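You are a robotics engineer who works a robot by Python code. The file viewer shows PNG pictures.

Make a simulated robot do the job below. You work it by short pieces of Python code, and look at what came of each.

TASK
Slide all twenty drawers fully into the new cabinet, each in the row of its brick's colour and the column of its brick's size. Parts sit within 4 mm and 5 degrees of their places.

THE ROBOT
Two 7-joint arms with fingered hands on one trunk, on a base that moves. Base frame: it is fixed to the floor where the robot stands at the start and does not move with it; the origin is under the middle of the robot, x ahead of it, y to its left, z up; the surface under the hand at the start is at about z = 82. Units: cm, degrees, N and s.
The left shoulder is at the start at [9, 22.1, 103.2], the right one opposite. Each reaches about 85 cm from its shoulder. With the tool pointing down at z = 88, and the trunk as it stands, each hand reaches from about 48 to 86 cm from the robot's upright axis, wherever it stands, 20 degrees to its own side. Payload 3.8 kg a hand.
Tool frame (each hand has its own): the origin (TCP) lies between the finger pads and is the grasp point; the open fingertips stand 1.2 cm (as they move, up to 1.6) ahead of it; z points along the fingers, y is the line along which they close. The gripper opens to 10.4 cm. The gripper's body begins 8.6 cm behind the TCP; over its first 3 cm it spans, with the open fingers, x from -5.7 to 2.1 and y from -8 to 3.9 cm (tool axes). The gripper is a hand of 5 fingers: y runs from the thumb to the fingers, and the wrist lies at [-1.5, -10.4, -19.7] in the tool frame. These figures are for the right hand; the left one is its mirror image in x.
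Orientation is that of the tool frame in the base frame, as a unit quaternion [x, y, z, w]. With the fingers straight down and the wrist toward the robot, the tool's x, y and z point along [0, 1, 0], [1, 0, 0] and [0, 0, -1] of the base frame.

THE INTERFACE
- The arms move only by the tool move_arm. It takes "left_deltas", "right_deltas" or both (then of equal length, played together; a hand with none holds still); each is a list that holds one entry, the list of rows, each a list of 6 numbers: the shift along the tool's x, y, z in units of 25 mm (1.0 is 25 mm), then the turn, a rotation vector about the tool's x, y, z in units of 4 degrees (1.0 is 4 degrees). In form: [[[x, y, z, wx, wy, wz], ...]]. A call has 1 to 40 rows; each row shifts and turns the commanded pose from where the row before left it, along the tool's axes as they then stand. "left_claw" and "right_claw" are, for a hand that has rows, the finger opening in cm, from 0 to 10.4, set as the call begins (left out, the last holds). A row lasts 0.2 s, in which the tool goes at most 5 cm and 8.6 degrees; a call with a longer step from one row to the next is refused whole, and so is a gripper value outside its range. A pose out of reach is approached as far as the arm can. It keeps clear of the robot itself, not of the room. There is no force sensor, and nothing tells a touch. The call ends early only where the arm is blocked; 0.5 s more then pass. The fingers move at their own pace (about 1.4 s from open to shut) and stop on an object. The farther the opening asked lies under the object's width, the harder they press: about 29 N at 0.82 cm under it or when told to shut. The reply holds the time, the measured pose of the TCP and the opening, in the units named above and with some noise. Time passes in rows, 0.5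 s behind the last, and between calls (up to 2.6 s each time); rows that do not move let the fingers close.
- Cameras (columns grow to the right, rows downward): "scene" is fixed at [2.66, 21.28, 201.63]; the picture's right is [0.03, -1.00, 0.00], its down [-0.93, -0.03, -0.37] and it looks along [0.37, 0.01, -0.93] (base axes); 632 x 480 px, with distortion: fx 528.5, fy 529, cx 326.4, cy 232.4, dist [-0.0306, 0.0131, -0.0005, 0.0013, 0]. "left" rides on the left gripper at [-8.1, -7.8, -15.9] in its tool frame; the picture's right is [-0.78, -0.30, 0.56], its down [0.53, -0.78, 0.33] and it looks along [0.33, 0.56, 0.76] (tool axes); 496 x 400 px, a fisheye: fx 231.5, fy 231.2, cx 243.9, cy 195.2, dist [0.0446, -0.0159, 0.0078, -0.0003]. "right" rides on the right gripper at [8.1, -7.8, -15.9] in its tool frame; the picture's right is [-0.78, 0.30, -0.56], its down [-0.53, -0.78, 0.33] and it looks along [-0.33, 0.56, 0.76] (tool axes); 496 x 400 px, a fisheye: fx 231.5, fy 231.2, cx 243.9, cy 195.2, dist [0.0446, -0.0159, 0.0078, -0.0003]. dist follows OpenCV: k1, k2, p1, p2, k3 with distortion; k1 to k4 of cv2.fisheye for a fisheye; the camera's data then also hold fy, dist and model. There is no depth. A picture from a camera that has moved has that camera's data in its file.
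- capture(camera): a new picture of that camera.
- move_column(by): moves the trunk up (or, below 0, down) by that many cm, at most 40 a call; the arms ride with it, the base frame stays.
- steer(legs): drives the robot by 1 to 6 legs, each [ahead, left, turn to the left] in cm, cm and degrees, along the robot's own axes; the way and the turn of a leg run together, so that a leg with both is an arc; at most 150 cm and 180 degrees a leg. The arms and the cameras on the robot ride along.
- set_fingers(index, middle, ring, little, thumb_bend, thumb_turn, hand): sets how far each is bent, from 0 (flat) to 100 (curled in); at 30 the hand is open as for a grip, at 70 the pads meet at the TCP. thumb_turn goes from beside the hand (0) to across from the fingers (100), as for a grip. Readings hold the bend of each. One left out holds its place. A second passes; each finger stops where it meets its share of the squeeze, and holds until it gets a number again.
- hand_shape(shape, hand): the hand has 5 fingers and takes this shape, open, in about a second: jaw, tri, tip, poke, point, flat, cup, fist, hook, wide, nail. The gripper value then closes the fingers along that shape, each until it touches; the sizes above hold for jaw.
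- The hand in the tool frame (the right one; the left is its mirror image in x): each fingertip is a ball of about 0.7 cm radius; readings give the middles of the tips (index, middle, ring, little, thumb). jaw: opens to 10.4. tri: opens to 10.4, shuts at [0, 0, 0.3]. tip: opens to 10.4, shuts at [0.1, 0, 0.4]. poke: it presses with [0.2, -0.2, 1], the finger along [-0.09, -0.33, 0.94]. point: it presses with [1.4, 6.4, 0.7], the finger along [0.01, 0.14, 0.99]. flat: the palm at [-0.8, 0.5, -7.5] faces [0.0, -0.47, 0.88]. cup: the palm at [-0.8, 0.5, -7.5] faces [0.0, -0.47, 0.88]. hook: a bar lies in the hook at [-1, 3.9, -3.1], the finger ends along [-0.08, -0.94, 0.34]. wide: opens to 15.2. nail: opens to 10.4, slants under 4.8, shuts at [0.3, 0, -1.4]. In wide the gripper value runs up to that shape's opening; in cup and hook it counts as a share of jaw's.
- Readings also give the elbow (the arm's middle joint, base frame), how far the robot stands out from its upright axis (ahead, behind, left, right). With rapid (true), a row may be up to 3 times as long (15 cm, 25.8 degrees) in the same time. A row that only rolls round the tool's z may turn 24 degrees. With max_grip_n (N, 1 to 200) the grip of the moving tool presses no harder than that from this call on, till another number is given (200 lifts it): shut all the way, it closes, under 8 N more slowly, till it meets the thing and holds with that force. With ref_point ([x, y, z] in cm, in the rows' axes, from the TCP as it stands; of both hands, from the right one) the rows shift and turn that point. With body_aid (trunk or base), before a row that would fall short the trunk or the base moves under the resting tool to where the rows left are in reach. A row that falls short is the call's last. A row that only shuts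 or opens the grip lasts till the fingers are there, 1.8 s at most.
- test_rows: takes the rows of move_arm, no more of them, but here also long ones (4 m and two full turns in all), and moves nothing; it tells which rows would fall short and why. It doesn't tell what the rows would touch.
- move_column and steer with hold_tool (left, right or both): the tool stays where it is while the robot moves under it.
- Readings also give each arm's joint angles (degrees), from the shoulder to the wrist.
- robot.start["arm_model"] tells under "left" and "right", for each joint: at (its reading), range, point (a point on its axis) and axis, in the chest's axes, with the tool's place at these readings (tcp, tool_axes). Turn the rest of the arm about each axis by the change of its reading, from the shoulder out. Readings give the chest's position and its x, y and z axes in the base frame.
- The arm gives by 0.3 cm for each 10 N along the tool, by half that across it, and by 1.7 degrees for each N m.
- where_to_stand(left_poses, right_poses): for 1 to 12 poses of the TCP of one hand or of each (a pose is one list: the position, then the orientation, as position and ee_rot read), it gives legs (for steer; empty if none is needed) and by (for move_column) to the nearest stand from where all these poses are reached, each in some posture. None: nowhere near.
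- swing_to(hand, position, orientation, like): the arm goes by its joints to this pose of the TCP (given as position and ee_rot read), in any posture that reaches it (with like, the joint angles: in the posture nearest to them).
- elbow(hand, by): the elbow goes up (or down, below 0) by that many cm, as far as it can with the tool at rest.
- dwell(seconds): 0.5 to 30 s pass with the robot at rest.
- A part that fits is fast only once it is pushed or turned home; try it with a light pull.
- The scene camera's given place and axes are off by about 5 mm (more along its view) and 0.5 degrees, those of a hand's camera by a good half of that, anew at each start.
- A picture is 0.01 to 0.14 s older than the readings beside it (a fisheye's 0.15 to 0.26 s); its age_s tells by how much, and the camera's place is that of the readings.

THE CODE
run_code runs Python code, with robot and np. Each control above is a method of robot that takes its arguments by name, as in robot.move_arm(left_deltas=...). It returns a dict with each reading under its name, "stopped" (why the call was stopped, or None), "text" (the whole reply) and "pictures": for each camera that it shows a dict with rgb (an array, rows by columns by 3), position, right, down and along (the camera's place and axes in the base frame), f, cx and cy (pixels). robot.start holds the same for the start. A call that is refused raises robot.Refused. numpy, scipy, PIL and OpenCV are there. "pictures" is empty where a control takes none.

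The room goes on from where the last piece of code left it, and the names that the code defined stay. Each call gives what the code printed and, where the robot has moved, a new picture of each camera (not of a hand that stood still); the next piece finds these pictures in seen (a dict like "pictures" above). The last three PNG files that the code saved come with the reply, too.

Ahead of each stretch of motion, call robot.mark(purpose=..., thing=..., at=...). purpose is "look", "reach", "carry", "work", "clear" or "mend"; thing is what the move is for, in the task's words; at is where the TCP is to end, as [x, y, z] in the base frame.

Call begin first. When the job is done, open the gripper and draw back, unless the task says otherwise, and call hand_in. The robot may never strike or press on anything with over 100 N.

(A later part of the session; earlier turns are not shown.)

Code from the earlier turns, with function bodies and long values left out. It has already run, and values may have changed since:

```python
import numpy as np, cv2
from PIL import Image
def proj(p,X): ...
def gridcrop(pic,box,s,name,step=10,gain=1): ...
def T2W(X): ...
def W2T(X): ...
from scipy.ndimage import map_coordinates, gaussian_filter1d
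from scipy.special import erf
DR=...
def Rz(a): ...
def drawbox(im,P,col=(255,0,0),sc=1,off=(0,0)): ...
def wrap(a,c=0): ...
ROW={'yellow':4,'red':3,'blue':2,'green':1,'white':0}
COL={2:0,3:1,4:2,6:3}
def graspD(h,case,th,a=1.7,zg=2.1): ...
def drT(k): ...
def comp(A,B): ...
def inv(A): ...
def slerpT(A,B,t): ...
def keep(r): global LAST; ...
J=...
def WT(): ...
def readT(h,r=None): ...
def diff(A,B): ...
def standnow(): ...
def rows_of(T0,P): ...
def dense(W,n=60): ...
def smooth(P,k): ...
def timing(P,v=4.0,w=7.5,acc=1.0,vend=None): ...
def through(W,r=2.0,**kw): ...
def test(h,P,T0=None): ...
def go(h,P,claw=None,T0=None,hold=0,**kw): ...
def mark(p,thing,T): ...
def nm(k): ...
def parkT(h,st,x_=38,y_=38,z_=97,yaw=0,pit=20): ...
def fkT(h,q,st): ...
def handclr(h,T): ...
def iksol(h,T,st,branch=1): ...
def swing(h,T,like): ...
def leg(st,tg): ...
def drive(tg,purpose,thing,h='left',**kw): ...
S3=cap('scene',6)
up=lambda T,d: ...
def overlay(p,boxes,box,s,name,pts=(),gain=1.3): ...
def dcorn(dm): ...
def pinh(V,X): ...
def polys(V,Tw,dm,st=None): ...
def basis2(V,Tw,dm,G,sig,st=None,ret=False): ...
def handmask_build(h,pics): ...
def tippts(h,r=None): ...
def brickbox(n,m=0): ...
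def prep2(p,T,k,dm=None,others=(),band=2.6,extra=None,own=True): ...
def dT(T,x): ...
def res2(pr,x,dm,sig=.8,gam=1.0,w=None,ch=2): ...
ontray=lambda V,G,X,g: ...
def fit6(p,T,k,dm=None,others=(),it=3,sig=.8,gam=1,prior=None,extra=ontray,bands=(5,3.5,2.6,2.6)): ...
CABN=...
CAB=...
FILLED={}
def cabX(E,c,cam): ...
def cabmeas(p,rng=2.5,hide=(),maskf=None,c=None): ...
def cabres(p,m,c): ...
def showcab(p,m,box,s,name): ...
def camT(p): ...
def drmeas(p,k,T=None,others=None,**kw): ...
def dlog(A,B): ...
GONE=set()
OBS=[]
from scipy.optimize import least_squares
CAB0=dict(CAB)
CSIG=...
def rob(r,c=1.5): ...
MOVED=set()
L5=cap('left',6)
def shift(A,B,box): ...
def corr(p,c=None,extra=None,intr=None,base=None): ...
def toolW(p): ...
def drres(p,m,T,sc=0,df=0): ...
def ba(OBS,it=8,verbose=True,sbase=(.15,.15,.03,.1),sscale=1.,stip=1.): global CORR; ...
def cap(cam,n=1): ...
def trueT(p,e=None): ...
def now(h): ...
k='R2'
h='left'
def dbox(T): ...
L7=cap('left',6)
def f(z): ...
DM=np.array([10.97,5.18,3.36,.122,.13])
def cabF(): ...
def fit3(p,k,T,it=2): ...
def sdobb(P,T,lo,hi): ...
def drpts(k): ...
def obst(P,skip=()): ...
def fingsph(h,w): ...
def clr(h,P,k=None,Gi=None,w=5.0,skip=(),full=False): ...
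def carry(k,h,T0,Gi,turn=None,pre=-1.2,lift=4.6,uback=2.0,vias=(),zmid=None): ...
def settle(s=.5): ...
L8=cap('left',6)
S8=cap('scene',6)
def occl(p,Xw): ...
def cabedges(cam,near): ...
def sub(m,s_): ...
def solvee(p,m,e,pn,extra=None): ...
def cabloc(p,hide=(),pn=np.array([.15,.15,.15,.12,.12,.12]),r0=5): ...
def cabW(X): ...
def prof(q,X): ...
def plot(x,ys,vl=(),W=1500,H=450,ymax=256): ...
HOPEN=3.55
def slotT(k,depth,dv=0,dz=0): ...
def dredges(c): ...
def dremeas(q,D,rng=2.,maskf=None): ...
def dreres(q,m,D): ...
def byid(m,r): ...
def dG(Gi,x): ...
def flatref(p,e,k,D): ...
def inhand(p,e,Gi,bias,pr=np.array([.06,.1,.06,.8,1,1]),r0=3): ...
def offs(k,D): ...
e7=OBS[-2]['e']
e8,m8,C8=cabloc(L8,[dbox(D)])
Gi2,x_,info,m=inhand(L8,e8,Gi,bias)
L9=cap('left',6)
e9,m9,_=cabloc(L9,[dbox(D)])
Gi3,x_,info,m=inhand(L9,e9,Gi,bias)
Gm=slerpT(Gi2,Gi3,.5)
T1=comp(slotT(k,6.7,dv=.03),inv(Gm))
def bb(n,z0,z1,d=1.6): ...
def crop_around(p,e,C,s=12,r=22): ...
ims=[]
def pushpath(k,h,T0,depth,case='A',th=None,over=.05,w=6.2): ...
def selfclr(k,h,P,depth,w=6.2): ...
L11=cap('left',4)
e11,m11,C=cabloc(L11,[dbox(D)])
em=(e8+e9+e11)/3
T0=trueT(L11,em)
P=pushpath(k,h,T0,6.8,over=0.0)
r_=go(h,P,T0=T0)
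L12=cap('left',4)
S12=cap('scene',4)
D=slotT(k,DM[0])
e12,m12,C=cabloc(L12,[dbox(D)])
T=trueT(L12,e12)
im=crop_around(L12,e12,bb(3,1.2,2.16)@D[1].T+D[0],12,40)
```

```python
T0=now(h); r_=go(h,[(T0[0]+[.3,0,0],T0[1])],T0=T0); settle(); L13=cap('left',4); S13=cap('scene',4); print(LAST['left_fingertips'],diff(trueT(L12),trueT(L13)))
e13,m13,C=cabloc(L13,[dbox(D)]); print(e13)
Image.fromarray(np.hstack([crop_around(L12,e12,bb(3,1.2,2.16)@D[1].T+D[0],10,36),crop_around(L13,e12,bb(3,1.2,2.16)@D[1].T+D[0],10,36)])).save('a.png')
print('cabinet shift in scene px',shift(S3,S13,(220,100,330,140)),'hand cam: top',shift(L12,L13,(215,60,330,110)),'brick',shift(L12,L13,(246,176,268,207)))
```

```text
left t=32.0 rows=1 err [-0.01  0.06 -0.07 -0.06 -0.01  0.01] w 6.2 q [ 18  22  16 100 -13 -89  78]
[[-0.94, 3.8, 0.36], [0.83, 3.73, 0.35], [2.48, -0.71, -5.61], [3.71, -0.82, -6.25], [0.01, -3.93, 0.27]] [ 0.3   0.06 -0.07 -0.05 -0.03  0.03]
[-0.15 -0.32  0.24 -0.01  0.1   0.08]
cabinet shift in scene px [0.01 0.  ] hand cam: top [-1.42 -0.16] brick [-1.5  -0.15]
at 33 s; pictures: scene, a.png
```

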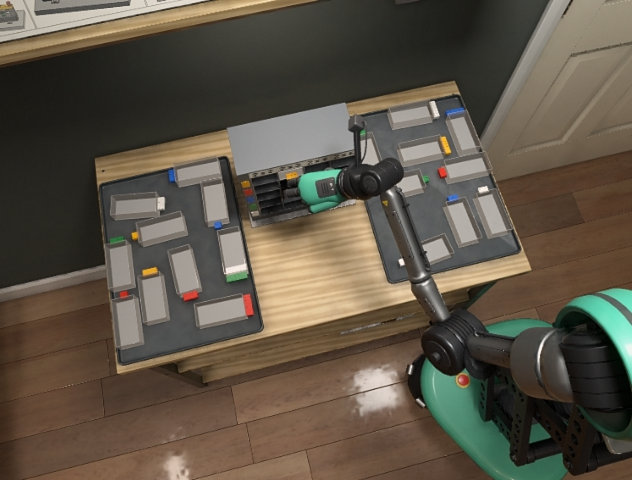

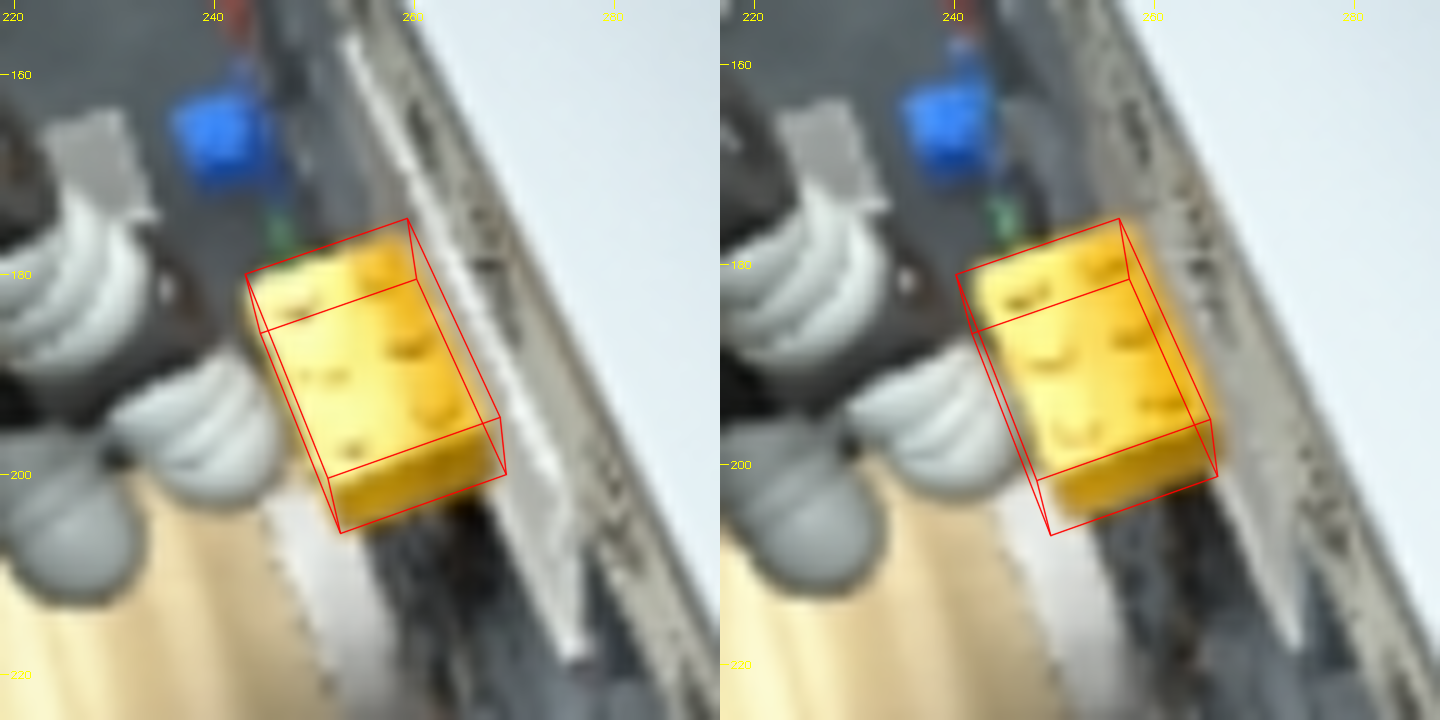

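```python
for nme,p,e,hd in (('L9',L9,e9,slotT(k,.9)),('L13',L13,e13,slotT(k,DM[0]))):
    q=corr(p,extra=e); mm=cabmeas(q,1.3,[dbox(hd)]); mm=mm if nme=='L9' else sub(mm,np.isin(mm['E'][:,0],(6,7,8,9)))
    OBS.append(dict(name=nme,p=p,dr=[m for m in (drmeas(q,k_,sig=.75) for k_ in (['L7'] if nme=='L9' else ['L3'])) if m],cab=mm,e=np.zeros(6)))
FILLED[COL[DR[k][4]],ROW[DR[k][3]]]=DR[k][4]
ba(OBS,it=10)
def yawof(R): return np.degrees(np.arctan2(R[1,0],R[0,0]))
def reach(k,h,T0,G,turn,G0=None,back=(-3,0,.6),above=4.6,vias=(),stop=0,lat=0,r=1.6):
    """from the cabinet (or anywhere) to the grasp; turn: change of heading in degrees"""
    Tg=comp(drT(k),(G[0]+[0,lat,0],G[1])); A=(T0[0]+np.array(back,float),T0[1]); B=up(Tg,above)
    a=np.degrees(np.arctan2(Tg[1][1,1],Tg[1][0,1])-np.arctan2(T0[1][1,1],T0[1][0,1])); a=wrap(a,turn); R1=Rz(-a)@Tg[1]
    pts=np.array([A[0],*vias,B[0]+[0,0,1]]); s_=np.r_[0,np.cumsum(np.linalg.norm(np.diff(pts,axis=0),axis=1))]; s_/=s_[-1]; W=[T0]+([A] if np.any(back) else [])
    for t in np.linspace(0,1,17)[1:]:
        p=np.array([np.interp(t,s_,pts[:,i]) for i in range(3)]); W.append((p,Rz(a*t)@slerpT((p,T0[1]),(p,R1),t)[1]))
    return through(W+[up(Tg,stop)],r=r,vend=.2)
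def thin(P,n): return [P[int(round(i))] for i in np.linspace(0,len(P)-1,min(n,len(P)))]
def maxdepth(k,h,Gi,w=5.2,m=.45):
    return max(d for d in np.arange(2,7.01,.1) if clr(h,[comp(slotT(k,d),inv(Gi))],k,w=w)[:2].min()>m and clr(h,[comp(slotT(k,d),inv(Gi))],k,w=w+1)[:2].min()>m-.05)
def plan(k,h,case,th,turn,a=1.8,zg=2.3,w=6.3,rv_=(),cv_=(),cturn=None,lat=0,T0=None,uback=2.0,lift=4.6,**kw):
    global J
    G=graspD(h,case,th,a,zg); T0=T0 or now(h); P=reach(k,h,T0,G,turn,vias=rv_,lat=lat,**kw); Gi=inv(G); cturn=DR[k][2] if cturn is None else cturn
    C=carry(k,h,comp(drT(k),G),Gi,cturn,vias=cv_,uback=uback,lift=lift); dep=maxdepth(k,h,Gi); I=comp(slotT(k,dep),G)
    fin=comp(slotT(k,DM[0]-4.9+a-1.8,dv=3.7*np.sign(-I[1][1,1])),G)
    J=dict(k=k,h=h,case=case,th=th,G=G,P=P,T0=T0,w=w,cturn=cturn,cv=cv_,dep=dep,uback=uback,lift=lift)
    print(k,nm(k),'rows',len(P),len(C),'depth',round(dep,1),'| reach clr',clr(h,dense(P[1:],2),k,w=w),'carry clr',clr(h,dense(C,2)[2:],k,Gi),'end',clr(h,[P[-1]],k,w=w))
    print(test(h,thin(P,18)+thin(C,19)+[I,fin],T0))
plan('R1','left','A',30,-83)
```

```text
cost 836.9 scale -0.24 z0 82.453 base {1: array([ 0.03, -0.02,  0.02, -0.09])}
scene [0.62 0.32 0.2  0.39 0.03 0.14] [0.07 0.08 0.09 0.18 0.16 0.15]
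left [-0.09 -0.12 -0.07  0.25  0.18 -0.17] [0.04 0.05 0.08 0.03 0.04 0.08]
right [-0.03  0.19  0.2  -0.02 -0.03  0.29] [0.11 0.11 0.11 0.13 0.12 0.1 ]
du=-0.070(0.07) dv=-0.305(0.05) dz=85.148(0.10) yaw=0.181(0.11) pv=5.612(0.01) pz=3.874(0.01) tv=0.149(0.03) r=-0.000(0.00) labT=106.671(0.09) labB=104.585(0.09) labL=11.139(0.06) labR=-11.603(0.06) top=106.926(0.08) left=13.567(0.06) right=-12.027(0.06) back=11.496(0.03) sqL=13.134(0.06) sqR=11.473(0.06) sqH=1.408(0.02) sqZ=1.955(0.04) squ=-0.069(0.02) labu=-0.051(0.01)
L0 [ 0.01 -0.01 -0.01 -0.02 -0.01  0.  ] rms 0.56 dr 1.39 
L2 [ 0.04 -0.04  0.01  0.02  0.03  0.02] rms 0.56 dr 1.36 
L3 [ 0.06  0.08  0.02 -0.07  0.09  0.1 ] rms 0.75 dr 1.15 
L5 [-0.03 -0.03  0.1   0.1  -0.04 -0.03] rms 0.82 dr 1.24 [-0.3  -1.09 -0.27  0.16 -0.68 -0.18]
R0 [ 0.    0.01 -0.    0.   -0.01 -0.02] rms 0.6 dr 1.02 
R2 [-0.   -0.    0.01 -0.    0.01  0.03] rms 0.87 dr 1.53 
L7 [-0.12 -0.05 -0.03  0.01  0.04 -0.08] rms 0.66 dr 0.91 [-1.12 -0.34  0.13  0.13 -1.13 -1.7 ]
L8 [ 0.02  0.01 -0.01 -0.    0.01 -0.03] rms 0.41 dr  
L9 [ 0.03  0.03 -0.08  0.09 -0.04 -0.02] rms 0.51 dr 0.2 
L13 [ 0.01 -0.04  0.   -0.01  0.02  0.  ] rms 0.54 dr 1.2 
R1 white 2x2 drawer rows 16 15 depth 7.0 | reach clr [3.15 1.16 9.  ] carry clr [5.89 4.15 1.39] end [3.15 1.16 9.  ]
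every row is in reach
at 33 s; pictures: scene
```

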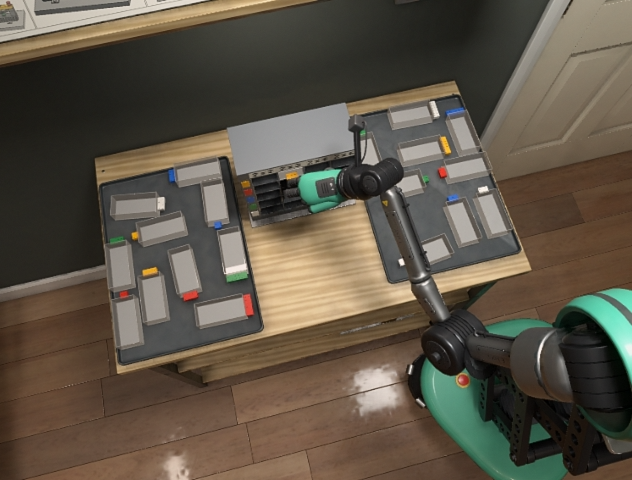

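```python
def ownclr(k,h,P,w):
    D=drT(k); S=fingsph(h,w); return min((sdobb(S[:,:3]@T[1].T+T[0],D,[0,-2.6,0],[11,2.6,3.4])-S[:,3]).min() for T in dense(P,4))
def trayloc(p,skip,n=4):
    """refine the picture's pose on the nearest standing drawers"""
    q=corr(p); cam=W2T(q['position']); ms=[]
    for o in sorted([o for o in DR if o not in GONE and o!=skip],key=lambda o:np.hypot(DR[o][0]-cam[0],DR[o][1]-cam[1])):
        c=proj(q,T2W(dbox(drT(o))))
        if len(ms)<n and np.hypot(*(c-[244,195]).T).max()<245 and c[:,1].min()>5 and c[:,1].max()<395 and occl(q,T2W(dbox(drT(o)))).mean()<.3 and np.linalg.norm(drT(o)[0]-cam)<45:
            m=drmeas(q,o,sig=.75)
            if m: ms.append(m)
    if not ms: return np.zeros(6),ms
    pn=np.array([.1,.1,.1,.08,.08,.08]); so=least_squares(lambda e:np.concatenate([e/pn]+[rob(drres(corr(p,extra=e),m,drT(m['k'])),2.5) for m in ms]),np.zeros(6),x_scale=.1)
    return so.x,ms
PICS={}
def pick():
    k,h,G=J['k'],J['h'],J['G']; oc=ownclr(k,h,J['P'],J['w']); assert oc>.15,oc
    mark('reach',nm(k),J['P'][-1]); r=go(h,J['P'],claw=J['w'],T0=J['T0']); assert not r['stopped']
    J['pre']=cap(h,1); T=now(h); tp=(tippts(h)[[0,1,4]]@T[1].T+T[0]-drT(k)[0])@drT(k)[1]; print('tips',tp.ravel())
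    assert np.abs(diff(J['P'][-1],T)[:3]).max()<.45
    r=keep(robot.move_arm(**{h+'_deltas':[[[0]*6]],h+'_claw':0},max_grip_n=10)); print('width',r[h+'_width'],r[h+'_fingertips'][:2],r[h+'_fingertips'][4])
    p=cap(h,5); J['ref']=p; PICS[k,'ref']=p; GONE.add(k); MOVED.add(k); refer()
def refer():
    k,h,G,p=J['k'],J['h'],J['G'],J['ref']; e,ms=trayloc(p,k); J['eref']=e; J['ms']=ms
    J['Gi'],J['bias']=flatref(p,e,k,drT(k)); D=comp(trueT(p,e),J['Gi']); print('e',e,len(ms),'moved',dlog(drT(k),D),'vs plan',dlog(inv(G),J['Gi']),J['bias'])
    overlay(p,[dbox(comp(trueT(p),J['Gi']))],(170,130,420,340) if h=='left' else (70,130,320,340),3,'a.png')
pick()
```

```text
left t=36.3 rows=16 err [-0.04 -0.19  0.   -0.3   0.17 -0.05] w 6.2 q [-29  26  19 110  62 -50  -1]
tips [ 2.98  3.74  2.45  1.45  3.67  1.57  2.11 -3.99  2.08]
width 4.77 [[-0.78, 3.13, 0.37], [0.93, 3.1, 0.35]] [-0.06, -3.27, 0.23]
e [-0.01 -0.01  0.04 -0.06 -0.04 -0.1 ] 4 moved [-0.06 -0.12  0.    0.   -0.   -0.17] vs plan [-0.19 -0.06 -0.15  0.21  0.28 -0.15] {0: -0.07, 1: 0.8, 7: 0.91, 8: 0.1, 10: 0.2, 11: 0.58}
at 37 s; pictures: scene, left, a.png
```

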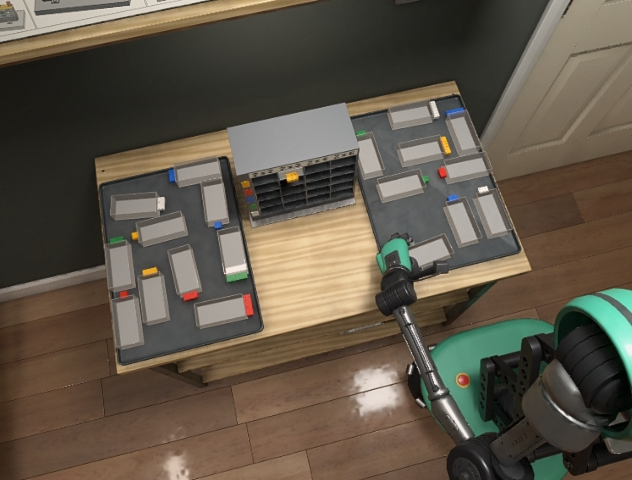

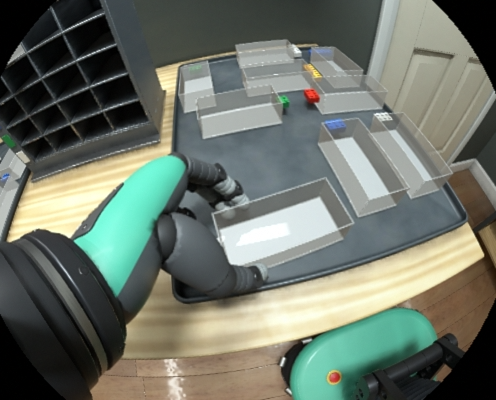

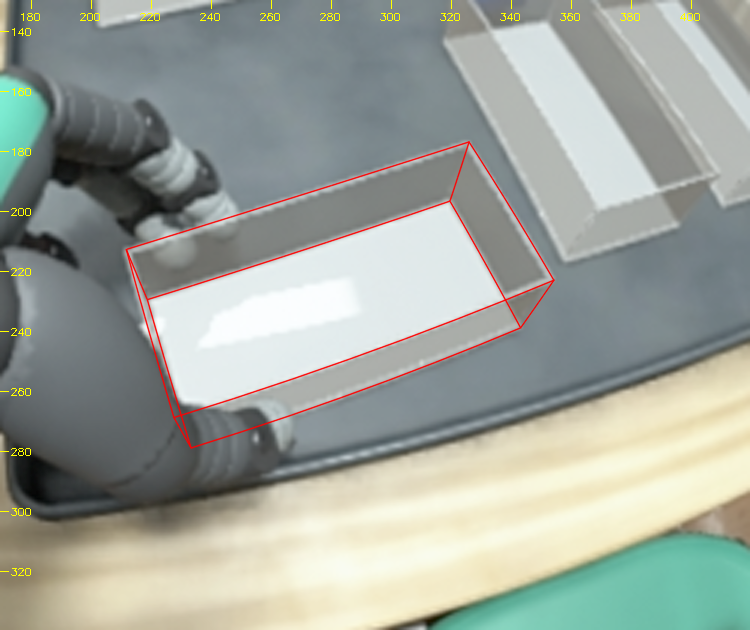

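```python
def addobs(name,p,e,ms=(),hide=(),cab=True):
    mm=None
    if cab:
        try: e2,mm,_=cabloc(p,hide); mm=mm if len(mm['E'])>25 else None
        except Exception as ex: mm=None
    if mm is not None or ms: OBS.append(dict(name=name,p=p,dr=list(ms),cab=mm,e=np.zeros(6)))
addobs('R1ref',J['ref'],J['eref'],J['ms']); ba(OBS,it=6); refer()
DROOP=np.array([0,0,0,.2,.8,.2])
def tocab():
    k,h=J['k'],J['h']; T0=trueT(J['ref'],J['eref']); Gp=dG(J['Gi'],DROOP*J.get('droop',1)); P=carry(k,h,T0,Gp,J['cturn'],pre=-1.0,vias=J['cv'],uback=J['uback'],lift=J['lift'])
    c=clr(h,dense(P,2)[2:],k,Gp); tx=test(h,P,T0); print(c,tx); assert c.min()>.4 and tx.startswith('every')
    mark('carry',nm(k),comp(slotT(k,J['dep']),inv(Gp))); r=go(h,P,T0=T0); assert not r['stopped']; settle(); look()
def look(scene=True,hid=None):
    k,h=J['k'],J['h']; p=cap(h,6); J['p']=p; PICS[k,'pre',LAST['time_s']]=p; D=comp(trueT(p),J.get('Gn') or J['Gi']); e,m,C=cabloc(p,[dbox(D)]); J['e']=e; J['m']=m
    J['Gn'],x,info,mm=inhand(p,e,J['Gi'],J['bias']); D=comp(trueT(p,e),J['Gn']); J['D']=D
    print('e',e,'n',len(m['E']),'rms',np.std(cabres(corr(p,extra=e),m,CAB)).round(2),'slip',x,info); print('vision',*offs(k,D)); print('kinem ',*offs(k,comp(trueT(p),J['Gn'])))
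    q=corr(p,extra=e); box=(190,90,430,330) if h=='left' else (58,90,298,330); s=4; im=gridcrop(p,box,s,None,step=20,gain=1.5)
    for a in m['uv']: cv2.circle(im,tuple(np.round((a-box[:2]+.5)*s-.5).astype(int)),2,(0,255,0),-1)
    for a in mm['uv']: cv2.circle(im,tuple(np.round((a-box[:2]+.5)*s-.5).astype(int)),2,(255,0,255),-1)
    B=dbox(slotT(k,0))[[1,2,6,5,1]]
    cv2.polylines(im,[np.round(((proj(q,T2W(B))-box[:2]+.5)*s-.5)*16).astype(np.int32)],False,(255,0,0),1,cv2.LINE_AA,4); Image.fromarray(im).save('a.png')
    if scene:
        S=cap('scene',4); J['S']=S; c=proj(corr(S),T2W(D[0]+D[1]@[9,0,2]))[0].astype(int); overlay(S,[dbox(D)],(c[0]-36,c[1]-36,c[0]+36,c[1]+36),9,'b.png')
tocab()
```

```text
cost 907.9 scale -0.25 z0 82.432 base {1: array([ 0.02, -0.02,  0.02, -0.08])}
scene [0.64 0.32 0.19 0.4  0.   0.09] [0.07 0.08 0.09 0.17 0.16 0.14]
left [-0.09 -0.12 -0.09  0.25  0.18 -0.18] [0.04 0.05 0.08 0.03 0.04 0.08]
right [-0.01  0.19  0.19 -0.   -0.02  0.29] [0.11 0.11 0.11 0.13 0.12 0.1 ]
du=-0.071(0.07) dv=-0.311(0.05) dz=85.101(0.09) yaw=0.175(0.10) pv=5.617(0.01) pz=3.882(0.01) tv=0.170(0.02) r=-0.000(0.00) labT=106.661(0.08) labB=104.574(0.08) labL=11.131(0.06) labR=-11.615(0.06) top=106.915(0.08) left=13.569(0.06) right=-12.047(0.06) back=11.501(0.02) sqL=13.125(0.06) sqR=11.462(0.06) sqH=1.386(0.02) sqZ=1.960(0.04) squ=-0.065(0.02) labu=-0.053(0.01)
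L2 [ 0.04 -0.04  0.01  0.02  0.03  0.02] rms 0.56 dr 1.37 
L3 [ 0.06  0.08  0.01 -0.07  0.09  0.1 ] rms 0.75 dr 1.15 
L5 [-0.03 -0.04  0.11  0.11 -0.03 -0.02] rms 0.81 dr 1.24 [-0.37 -1.04 -0.34  0.21 -0.75 -0.18]
R0 [ 0.    0.01 -0.    0.   -0.01 -0.02] rms 0.6 dr 1.01 
R2 [-0.   -0.    0.01 -0.    0.01  0.03] rms 0.87 dr 1.53 
L7 [-0.13 -0.06 -0.02  0.02  0.06 -0.06] rms 0.66 dr 0.95 [-1.2  -0.29  0.07  0.17 -1.2  -1.69]
L8 [ 0.02  0.01 -0.02 -0.    0.01 -0.02] rms 0.42 dr  
L9 [ 0.04  0.03 -0.08  0.09 -0.04 -0.  ] rms 0.53 dr 0.18 
L13 [ 0.01 -0.04  0.   -0.01  0.03  0.01] rms 0.54 dr 1.19 
R1ref [-0.    0.03 -0.01 -0.02 -0.06 -0.05] rms 0.63 dr 1.01 
e [-0.   -0.02  0.04 -0.06 -0.03 -0.09] 4 moved [-0.04 -0.15  0.   -0.   -0.   -0.19] vs plan [-0.18 -0.06 -0.15  0.22  0.28 -0.18] {0: -0.09, 1: 0.81, 7: 0.92, 8: 0.12, 10: 0.19, 11: 0.57}
[5.87 4.21 1.19] every row is in reach
left t=40.9 rows=15 err [ 0.02  0.19  0.18  0.23  0.02 -0.3 ] w 4.68 q [  5  14  36  88  -8 -56  69]
e [-0.04 -0.15  0.07 -0.12  0.14 -0.25] n 105 rms 0.29 slip [0.02 0.02 0.01 0.04 1.38 0.37] {0: (12, 0.02), 1: (18, 0.02), 7: (10, 0.01), 8: (12, -0.16), 10: (11, -0.06), 11: (8, -0.08)}
vision [-1.14  0.08  0.17] [-12.11   0.11   0.25] [ 0.14  0.44 -0.17]
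kinem  [-1.02  0.3  -0.  ] [-11.99   0.32   0.11] [ 0.15  0.61 -0.13]
at 41 s; pictures: scene, left, a.png, b.png
```

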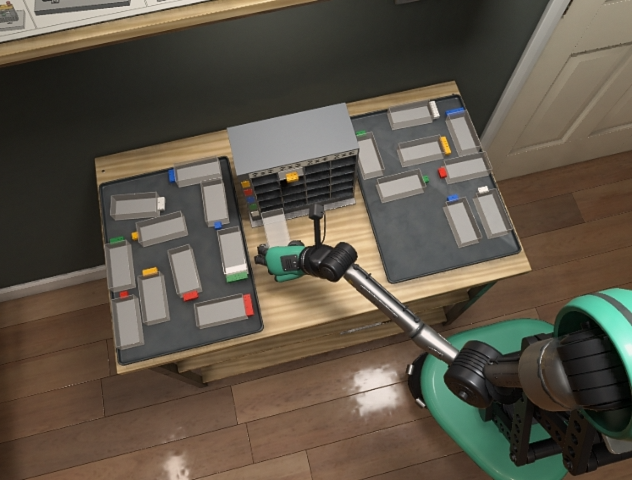

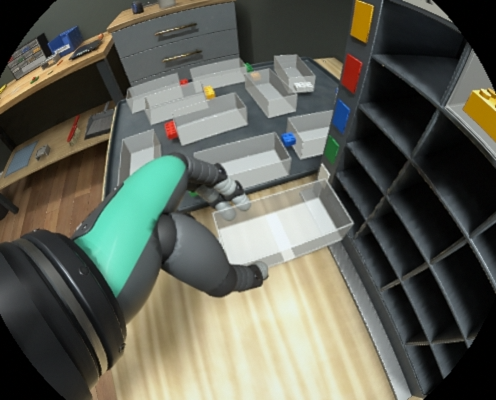

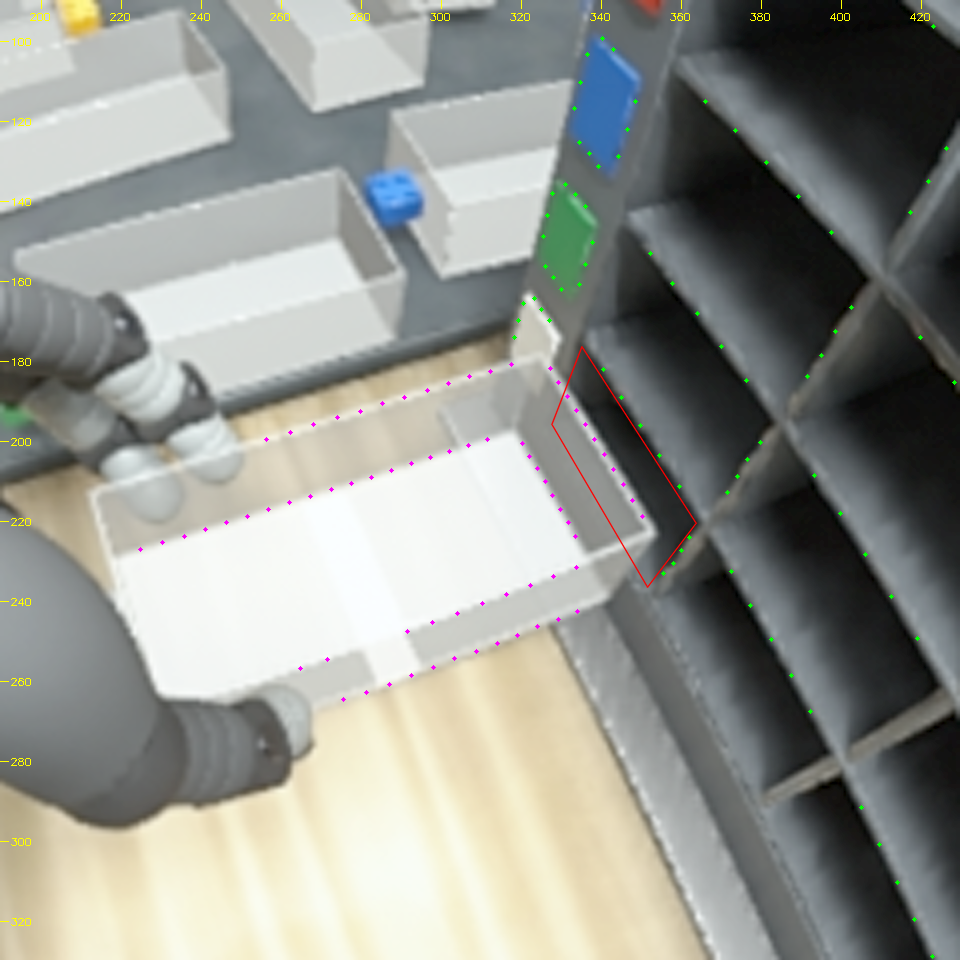

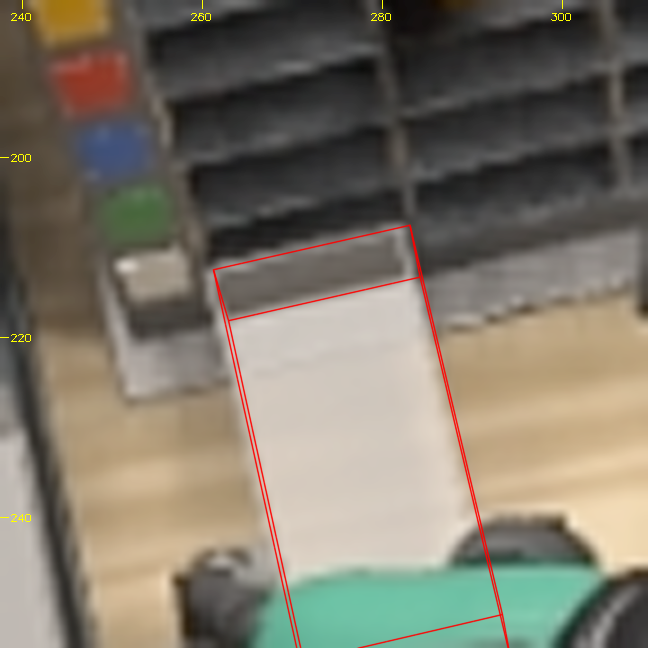

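```python
def scenelat(S,D,k,a0=6.3,a1=10.2):
    """sideways error of pose D as the scene camera sees it (drawer y, cm)"""
    q=corr(S); Dw=comp(WT(),D); ys=np.arange(-3.5,3.51,.04); hz=1.7
    A,Y=np.meshgrid(np.linspace(a0,a1,24),ys,indexing='xy'); X=np.stack([A,Y,0*A+hz],-1)@Dw[1].T+Dw[0]
    uv=proj(q,X.reshape(-1,3)).astype(np.float32).reshape(*A.shape,2); im=cv2.remap(q['rgb'].astype(np.float32),uv[...,0],uv[...,1],cv2.INTER_CUBIC)
    mid=im[np.abs(ys)<1.6]; good=(np.abs(mid[...,1]-mid[...,0]).max(0)<18)&(mid[...,2].min(0)>.8*np.percentile(mid[...,2],70))&(mid[...,2].min(0)>120)
    if good.sum()<4: return None
    pf=im[:,good,2].mean(1); c=Dw[1].T@(q['position']-Dw[0]); py=lambda y,z:y+(c[1]-y)*(hz-z)/(c[2]-z); W,H,t=DM[1],DM[2],DM[3]
    def B(d,sig):
        f=lambda a,b:.5*(erf((ys-d-a)/sig/1.414)-erf((ys-d-b)/sig/1.414)); o=[ys>0,ys<=0,f(py(-W/2,.05),py(W/2,.05))]
        for sg in (1,-1):
            o.append(f(*sorted([py(sg*W/2,H),py(sg*(W/2-t),H)]))); e=[py(sg*W/2,H),py(sg*(W/2-t),H),py(sg*W/2,.1),py(sg*(W/2-t),.1)]; o.append(f(min(e),max(e)))
        return np.array(o,float).T
    best=[]
    for d in np.arange(-.6,.61,.01):
        Bm=B(d,.14); lv=np.median(pf[np.abs(ys)<2]); reg=np.diag([0,0,0,.25,.25,.25,.25]); pr=np.array([0,0,0,.5*lv,0,.5*lv,0])
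        cf=np.linalg.solve(Bm.T@Bm+reg,Bm.T@pf+reg@pr); best.append((np.sum((Bm@cf-pf)**2)+(cf-pr)@reg@(cf-pr),d))
    g=gaussian_filter1d(pf,1.5,order=1); e1=ys[g.argmax()];e2=ys[g.argmin()]
    return round(min(best)[1],3),round((e1+e2)/2,3),int(good.sum())
def linew(m):
    E=m['E']; key=E[:,0]*1000+np.where(E[:,0]==0,E[:,2],np.where(E[:,0]==1,E[:,1]*10+E[:,4],np.where(E[:,0]>=10,E[:,2]*10+E[:,4],0)))
    u,iv,cn=np.unique(key,return_inverse=True,return_counts=True); return 1/np.sqrt(1+cn[iv]*.8)
def solvee(p,m,e,pn,extra=None):
    w=linew(m); f=lambda e:np.r_[rob(cabres(corr(p,extra=e),m,CAB)/.25)*w,e/pn,extra(e) if extra else []]
    so=least_squares(f,e,x_scale=.1); return so.x,np.linalg.inv(so.jac.T@so.jac)
print('first drawer',scenelat(S8,comp(trueT(L8,OBS[-4]['e']),Gi2),'R2'),offs('R2',comp(trueT(L8,OBS[-4]['e']),Gi2)))
print(scenelat(J['S'],J['D'],'R1'))
for pn in (.15,.08,.05):
    e,C=solvee(J['p'],J['m'],J['e'],np.full(6,pn)); print(pn,e,*offs('R1',comp(trueT(J['p'],e),J['Gn'])))
print('reading',diff(trueT(J['p']),readT('left')))
v=np.arange(-13,14,.02);V,Z=np.meshgrid(v,np.linspace(86.5,103.5,120),indexing='ij'); y1=prof(corr(S3),np.stack([0*Z,V,Z],-1))
from scipy.signal import find_peaks
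print(v[find_peaks(y1,prominence=4)[0]],[round(CAB['dv']+i*CAB['pv'],2) for i in range(-2,3)])
```

```text
first drawer (np.float64(0.01), np.float64(-0.06), 23) (array([-0.89,  0.21, -0.17]), array([-11.86,   0.31,   0.13]), array([ 0.15,  1.58, -0.55]))
(np.float64(0.18), np.float64(0.18), 23)
0.15 [-0.02 -0.15  0.03 -0.11  0.11 -0.23] [-1.13  0.11  0.16] [-12.1    0.14   0.25] [ 0.13  0.47 -0.19]
0.08 [ 0.01 -0.07 -0.01 -0.07  0.06 -0.18] [-1.1   0.16  0.12] [-12.07   0.19   0.23] [ 0.12  0.56 -0.18]
0.05 [ 0.01 -0.03 -0.01 -0.02  0.03 -0.11] [-1.05  0.22  0.07] [-12.02   0.25   0.18] [ 0.14  0.59 -0.16]
reading [-0.    0.03 -0.1  -0.13 -0.19 -0.02]
[-8.12 -5.96 -0.26  5.4   6.84 11.04 11.68] [-11.54, -5.93, -0.31, 5.31, 10.92]
at 41 s; pictures: none, as the robot has not moved
```

```python
for n_,v_,s_ in (('dd',.08,.1),('ds',.05,.1)):
    if n_ not in CABN: CABN.append(n_)
    CAB[n_]=CAB0[n_]=v_; CSIG[n_]=s_
_cabX=cabX
def cabX(E,c,cam):
    X=_cabX(E,c,cam); X[E[:,0]==0,0]+=c['ds']; X[(E[:,0]==1),0]+=c['dd']; return X
CAB0['pv']=5.655;CSIG['pv']=.02;CAB0['tv']=.25;CSIG['tv']=.1;CSIG['pz']=.03
OBS.append(dict(name='R1pre',p=J['p'],dr=[m for m in (drmeas(corr(J['p']),k_,sig=.75) for k_ in ('L3',)) if m],cab=J['m'],e=np.zeros(6)))
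for o in OBS:
    if o['cab'] is not None: o['w']=2*linew(o['cab'])*(.5 if o['name'] in('R0','R2') else 1)
ba(OBS,it=10)
refer(); 
SV=lambda i:-.28+(1.5-i)*5.655
def slotT(k,depth,dv=0,dz=0):
    i,j=COL[DR[k][4]],ROW[DR[k][3]]
    return comp(cabF(),(np.array([depth-DM[0],SV(i)+(CAB['dv']+.31)+dv,ZC(j)-DM[2]/2+dz]),np.eye(3)))
ZC=lambda j:CAB['dz']+j*CAB['pz']+CAB['sqZ']
print([round(ZC(j),2) for j in range(5)])
def cabloc(p,hide=(),pn=np.full(6,.07),r0=4):
    e=np.zeros(6); m=cabmeas(corr(p),r0,hide); s_=np.isin(m['E'][:,0],(3,4,5,7,8,9,10,11))
    if s_.sum()>10:
        so=least_squares(lambda e:np.r_[cabres(corr(p,extra=e),sub(m,s_),CAB),e/.3],e,loss='soft_l1',f_scale=.5); e=so.x
    for rng in (1.8,1.2):
        m=cabmeas(corr(p,extra=e),rng,hide); e,C=solvee(p,m,e,pn)
    return e,m,C
look(); print(scenelat(J['S'],J['D'],'R1'))
```

```text
cost 789.8 scale 0.04 z0 82.338 base {1: array([ 0.04, -0.12,  0.01, -0.06])}
scene [ 0.53  0.28  0.2   0.35  0.2  -0.13] [0.09 0.08 0.09 0.17 0.19 0.14]
left [-0.12 -0.18 -0.03  0.24  0.19 -0.16] [0.04 0.05 0.07 0.03 0.04 0.08]
right [-0.    0.11  0.25  0.04 -0.09  0.3 ] [0.12 0.13 0.12 0.15 0.13 0.11]
du=-0.021(0.07) dv=-0.326(0.06) dz=84.972(0.09) yaw=0.249(0.10) pv=5.651(0.01) pz=3.892(0.01) tv=0.269(0.05) r=-0.000(0.00) labT=106.594(0.08) labB=104.530(0.08) labL=11.131(0.06) labR=-11.678(0.06) top=106.887(0.08) left=13.548(0.07) right=-12.118(0.06) back=11.546(0.04) sqL=13.130(0.06) sqR=11.457(0.05) sqH=1.352(0.01) sqZ=1.958(0.03) squ=-0.026(0.02) labu=-0.034(0.02) dd=0.099(0.04) ds=0.042(0.02)
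L3 [ 0.07  0.09 -0.01 -0.09  0.08  0.07] rms 0.72 dr 1.14 
L5 [-0.01 -0.04  0.1   0.11 -0.03  0.  ] rms 0.71 dr 1.24 [-0.41 -1.08 -0.4   0.16 -0.83 -0.16]
R0 [ 0.    0.01  0.    0.   -0.01 -0.02] rms 0.57 dr 0.99 
R2 [-0.   -0.    0.01  0.    0.01  0.03] rms 0.86 dr 1.52 
L7 [-0.11 -0.05 -0.03  0.04  0.07 -0.03] rms 0.6 dr 0.94 [-1.24 -0.33 -0.    0.13 -1.27 -1.68]
L8 [-0.    0.01 -0.01  0.01 -0.02  0.02] rms 0.36 dr  
L9 [ 0.01 -0.01 -0.04  0.08 -0.05  0.01] rms 0.48 dr 0.26 
L13 [-0.01 -0.06 -0.01  0.02  0.    0.03] rms 0.49 dr 1.32 
R1ref [ 0.01  0.02  0.01 -0.   -0.02 -0.04] rms 0.49 dr 0.94 
R1pre [ 0.02  0.01  0.   -0.03  0.04 -0.09] rms 0.38 dr 0.47 
e [ 0.04  0.    0.   -0.02 -0.02 -0.07] 4 moved [ 0.12 -0.11  0.    0.   -0.   -0.26] vs plan [-0.15 -0.03 -0.21  0.25  0.23 -0.26] {0: -0.17, 1: 0.76, 7: 0.97, 8: 0.23, 10: 0.18, 11: 0.55}
[86.93, 90.82, 94.71, 98.6, 102.5]
e [-0.01 -0.03 -0.03 -0.04  0.04 -0.1 ] n 110 rms 0.27 slip [ 0.02  0.01  0.   -0.07  1.36  0.44] {0: (12, 0.05), 1: (18, 0.02), 7: (8, -0.01), 8: (12, -0.2), 10: (11, -0.07), 11: (8, -0.08)}
vision [-1.06  0.08  0.16] [-12.03   0.12   0.27] [ 0.07  0.53 -0.24]
kinem  [-1.01  0.15  0.1 ] [-11.98   0.19   0.2 ] [ 0.07  0.54 -0.2 ]
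(np.float64(0.08), np.float64(0.08), 23)
at 41 s; pictures: a.png, b.png
```

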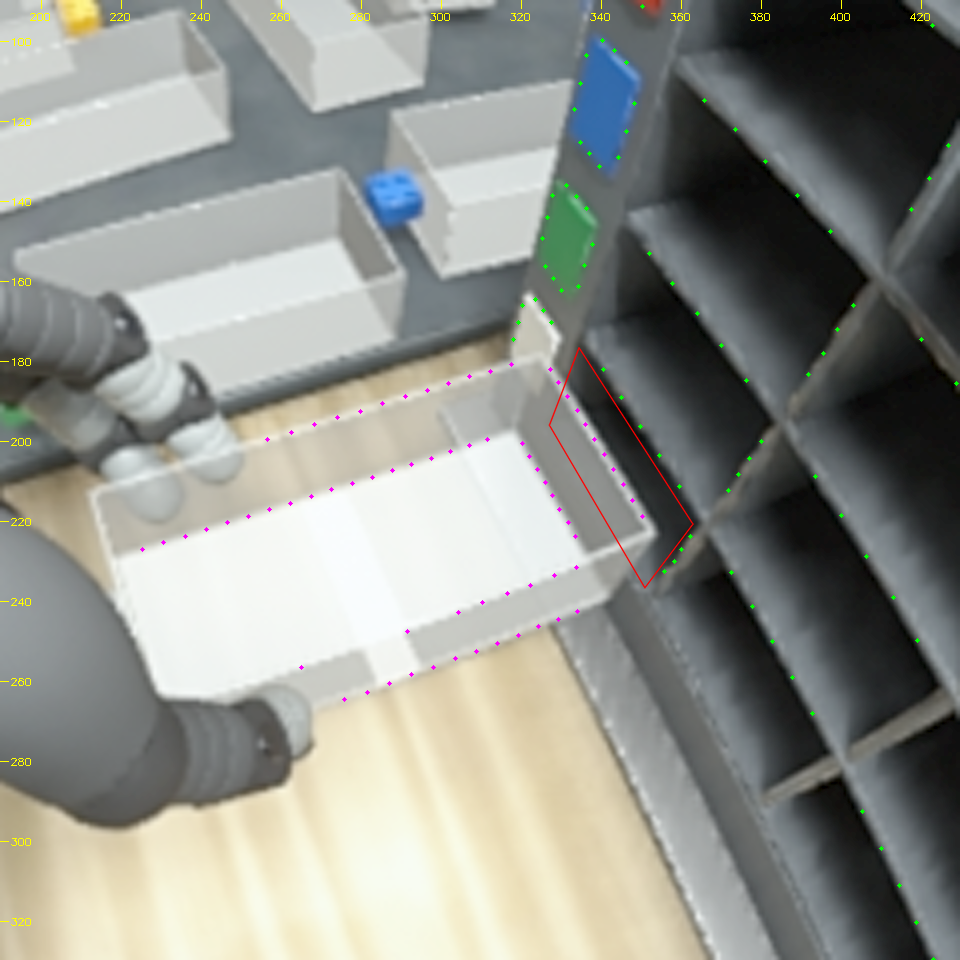

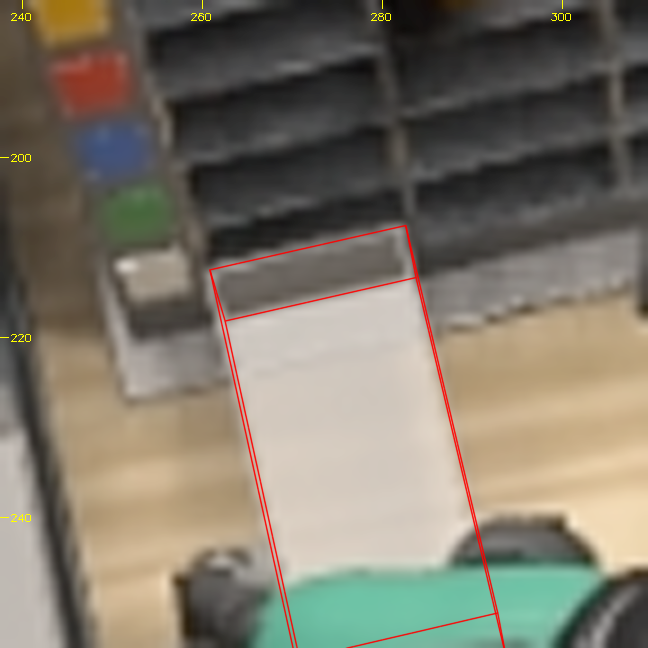

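```python
GONEIN=False
_dremeas=dremeas
def dremeas(q,D,rng=2.,maskf=None):
    cam=W2T(q['position']); top=(D[0]+D[1]@[9,0,DM[2]])[2]
    def mf(uv,PT):
        ins=(PT[:,0]>CAB['du']-.15)&(np.abs(PT[:,1])<12)&(top>87.5); s_=(CAB['du']-cam[0])/(PT[:,0]-cam[0]); Q=cam+(PT-cam)*s_[:,None]
        ok=~ins|((Q[:,2]<top-.5)&(np.abs(Q[:,1]-D[0][1])<2.2)); return ok if maskf is None else ok&maskf(uv,PT)
    return _dremeas(q,D,rng,mf)
def insert(dv=0,dz=0,dep=None,usescene=True):
    k,h=J['k'],J['h']; dep=dep or J['dep']; T0=trueT(J['p'],J['e']); Gn=J['Gn']
    sl=scenelat(J['S'],J['D'],k) if usescene else None
    if sl is not None and abs(sl[0])<.25: dv=dv-.5*sl[0]
    u0=offs(k,J['D'])[0][0]; A=comp(slotT(k,max(u0+.3,-.55),dv,dz),inv(Gn)); B=comp(slotT(k,1.0,dv,dz),inv(Gn))
    P=[A,slerpT(A,B,.2),slerpT(A,B,.55),B]; r=go(h,P,T0=T0); assert not r['stopped']
    p=cap(h,3); J['p1']=p; G1,x,info,mm=inhand(p,J['e'],Gn,J['bias']); print('slip at entry',x,info)
    gridcrop(p,(250,120,410,280) if h=='left' else (78,120,238,280),5,'b.png',gain=1.3)
    assert x[0]>-.12 and np.abs(x[3:]).max()<2.2,'slipped'
    T1=trueT(p,J['e']); print('at entry',*offs(k,comp(T1,G1))); Gm=slerpT(Gn,G1,.5); J['Gm']=Gm
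    P=through([T1,comp(slotT(k,dep,dv,dz-.03),inv(Gm))],v=2.2); r=go(h,P,T0=T1); assert not r['stopped']
    p=cap(h,2); J['p2']=p; G2,x,info,mm=inhand(p,J['e'],G1,J['bias']); print('slip at depth',x,info)
    gridcrop(p,(170,130,330,310) if h=='left' else (158,130,318,310),4,'c.png',gain=1.3); J['depth']=offs(k,comp(trueT(p,J['e']),Gm))[0][0]; print('depth',J['depth'])
insert(dep=6.6)
```

```text
left t=42.6 rows=4 err [ 0.1  -0.01 -0.03  0.04  0.12  0.3 ] w 4.63 q [  8  15  34  84 -11 -54  72]
slip at entry [-0.   -0.   -0.03 -0.2   1.41 -1.05] {0: (11, 0.07), 1: (17, -0.01), 7: (11, -0.02), 8: (11, -0.18)}
at entry [ 1.02 -0.25 -0.23] [-9.94 -0.1   0.06] [-0.16  1.52 -0.79]
left t=44.0 rows=5 err [-0.54  0.66  0.21 -0.01 -0.03  0.3 ] w 4.54 q [ 18  17  31  72 -15 -52  74]
slip at depth [-0.   -0.02 -0.01 -0.65  0.06 -0.09] {1: (2, -0.61), 7: (1, -0.21)}
depth 6.041395624078156
at 44 s; pictures: scene, left, b.png, c.png
```

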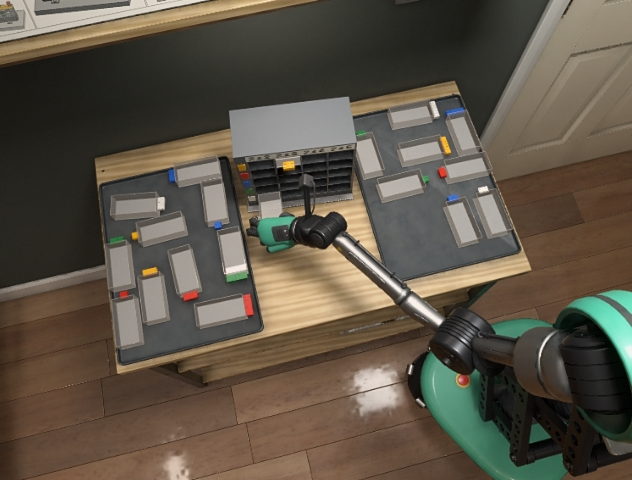

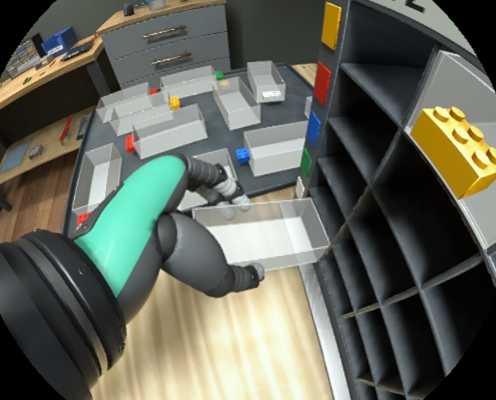

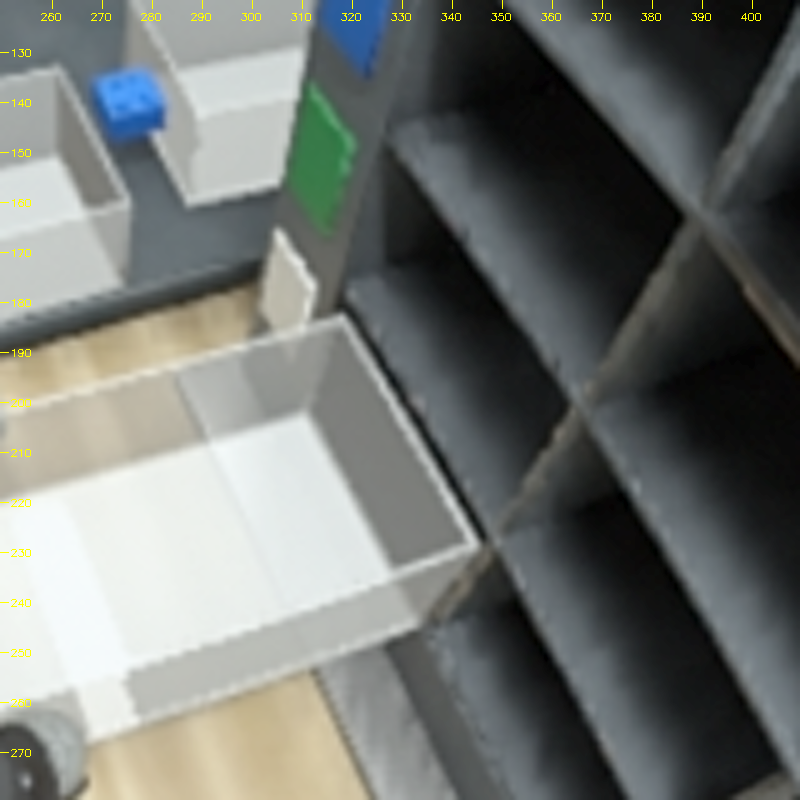

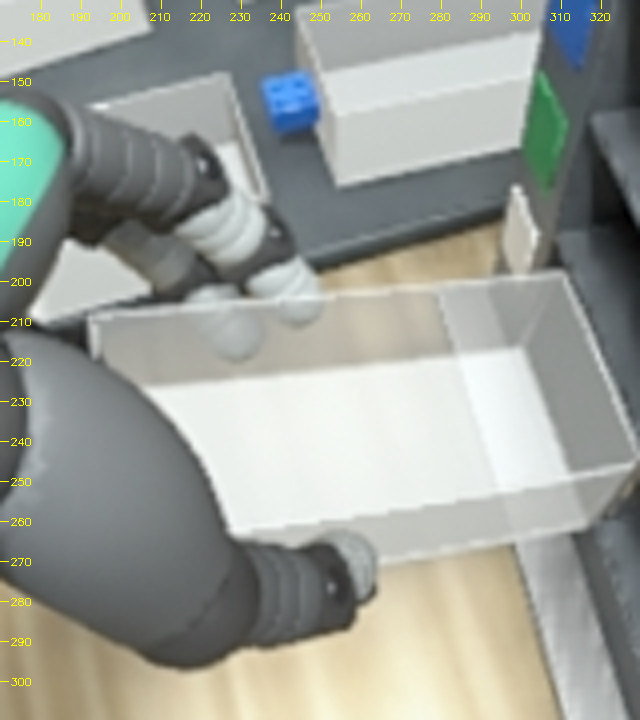

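```python
Sx=cap('scene',8); Lx=cap('left',8); print(LAST['left_fingertips'],LAST['left_width'])
gridcrop(Sx,(215,85,375,255),6,'a.png',gain=1.4)
gridcrop(Lx,(180,150,370,300),6,'b.png',gain=1.5)
gridcrop(J['p1'],(290,165,370,255),12,'c.png',gain=1.6);
```

```text
[[-0.91, 2.89, 0.53], [0.94, 3.1, 0.44], [2.59, -0.3, -6.39], [3.7, -0.49, -6.97], [0.31, -3.16, 0.28]] 4.54
at 44 s; pictures: a.png, b.png, c.png
```

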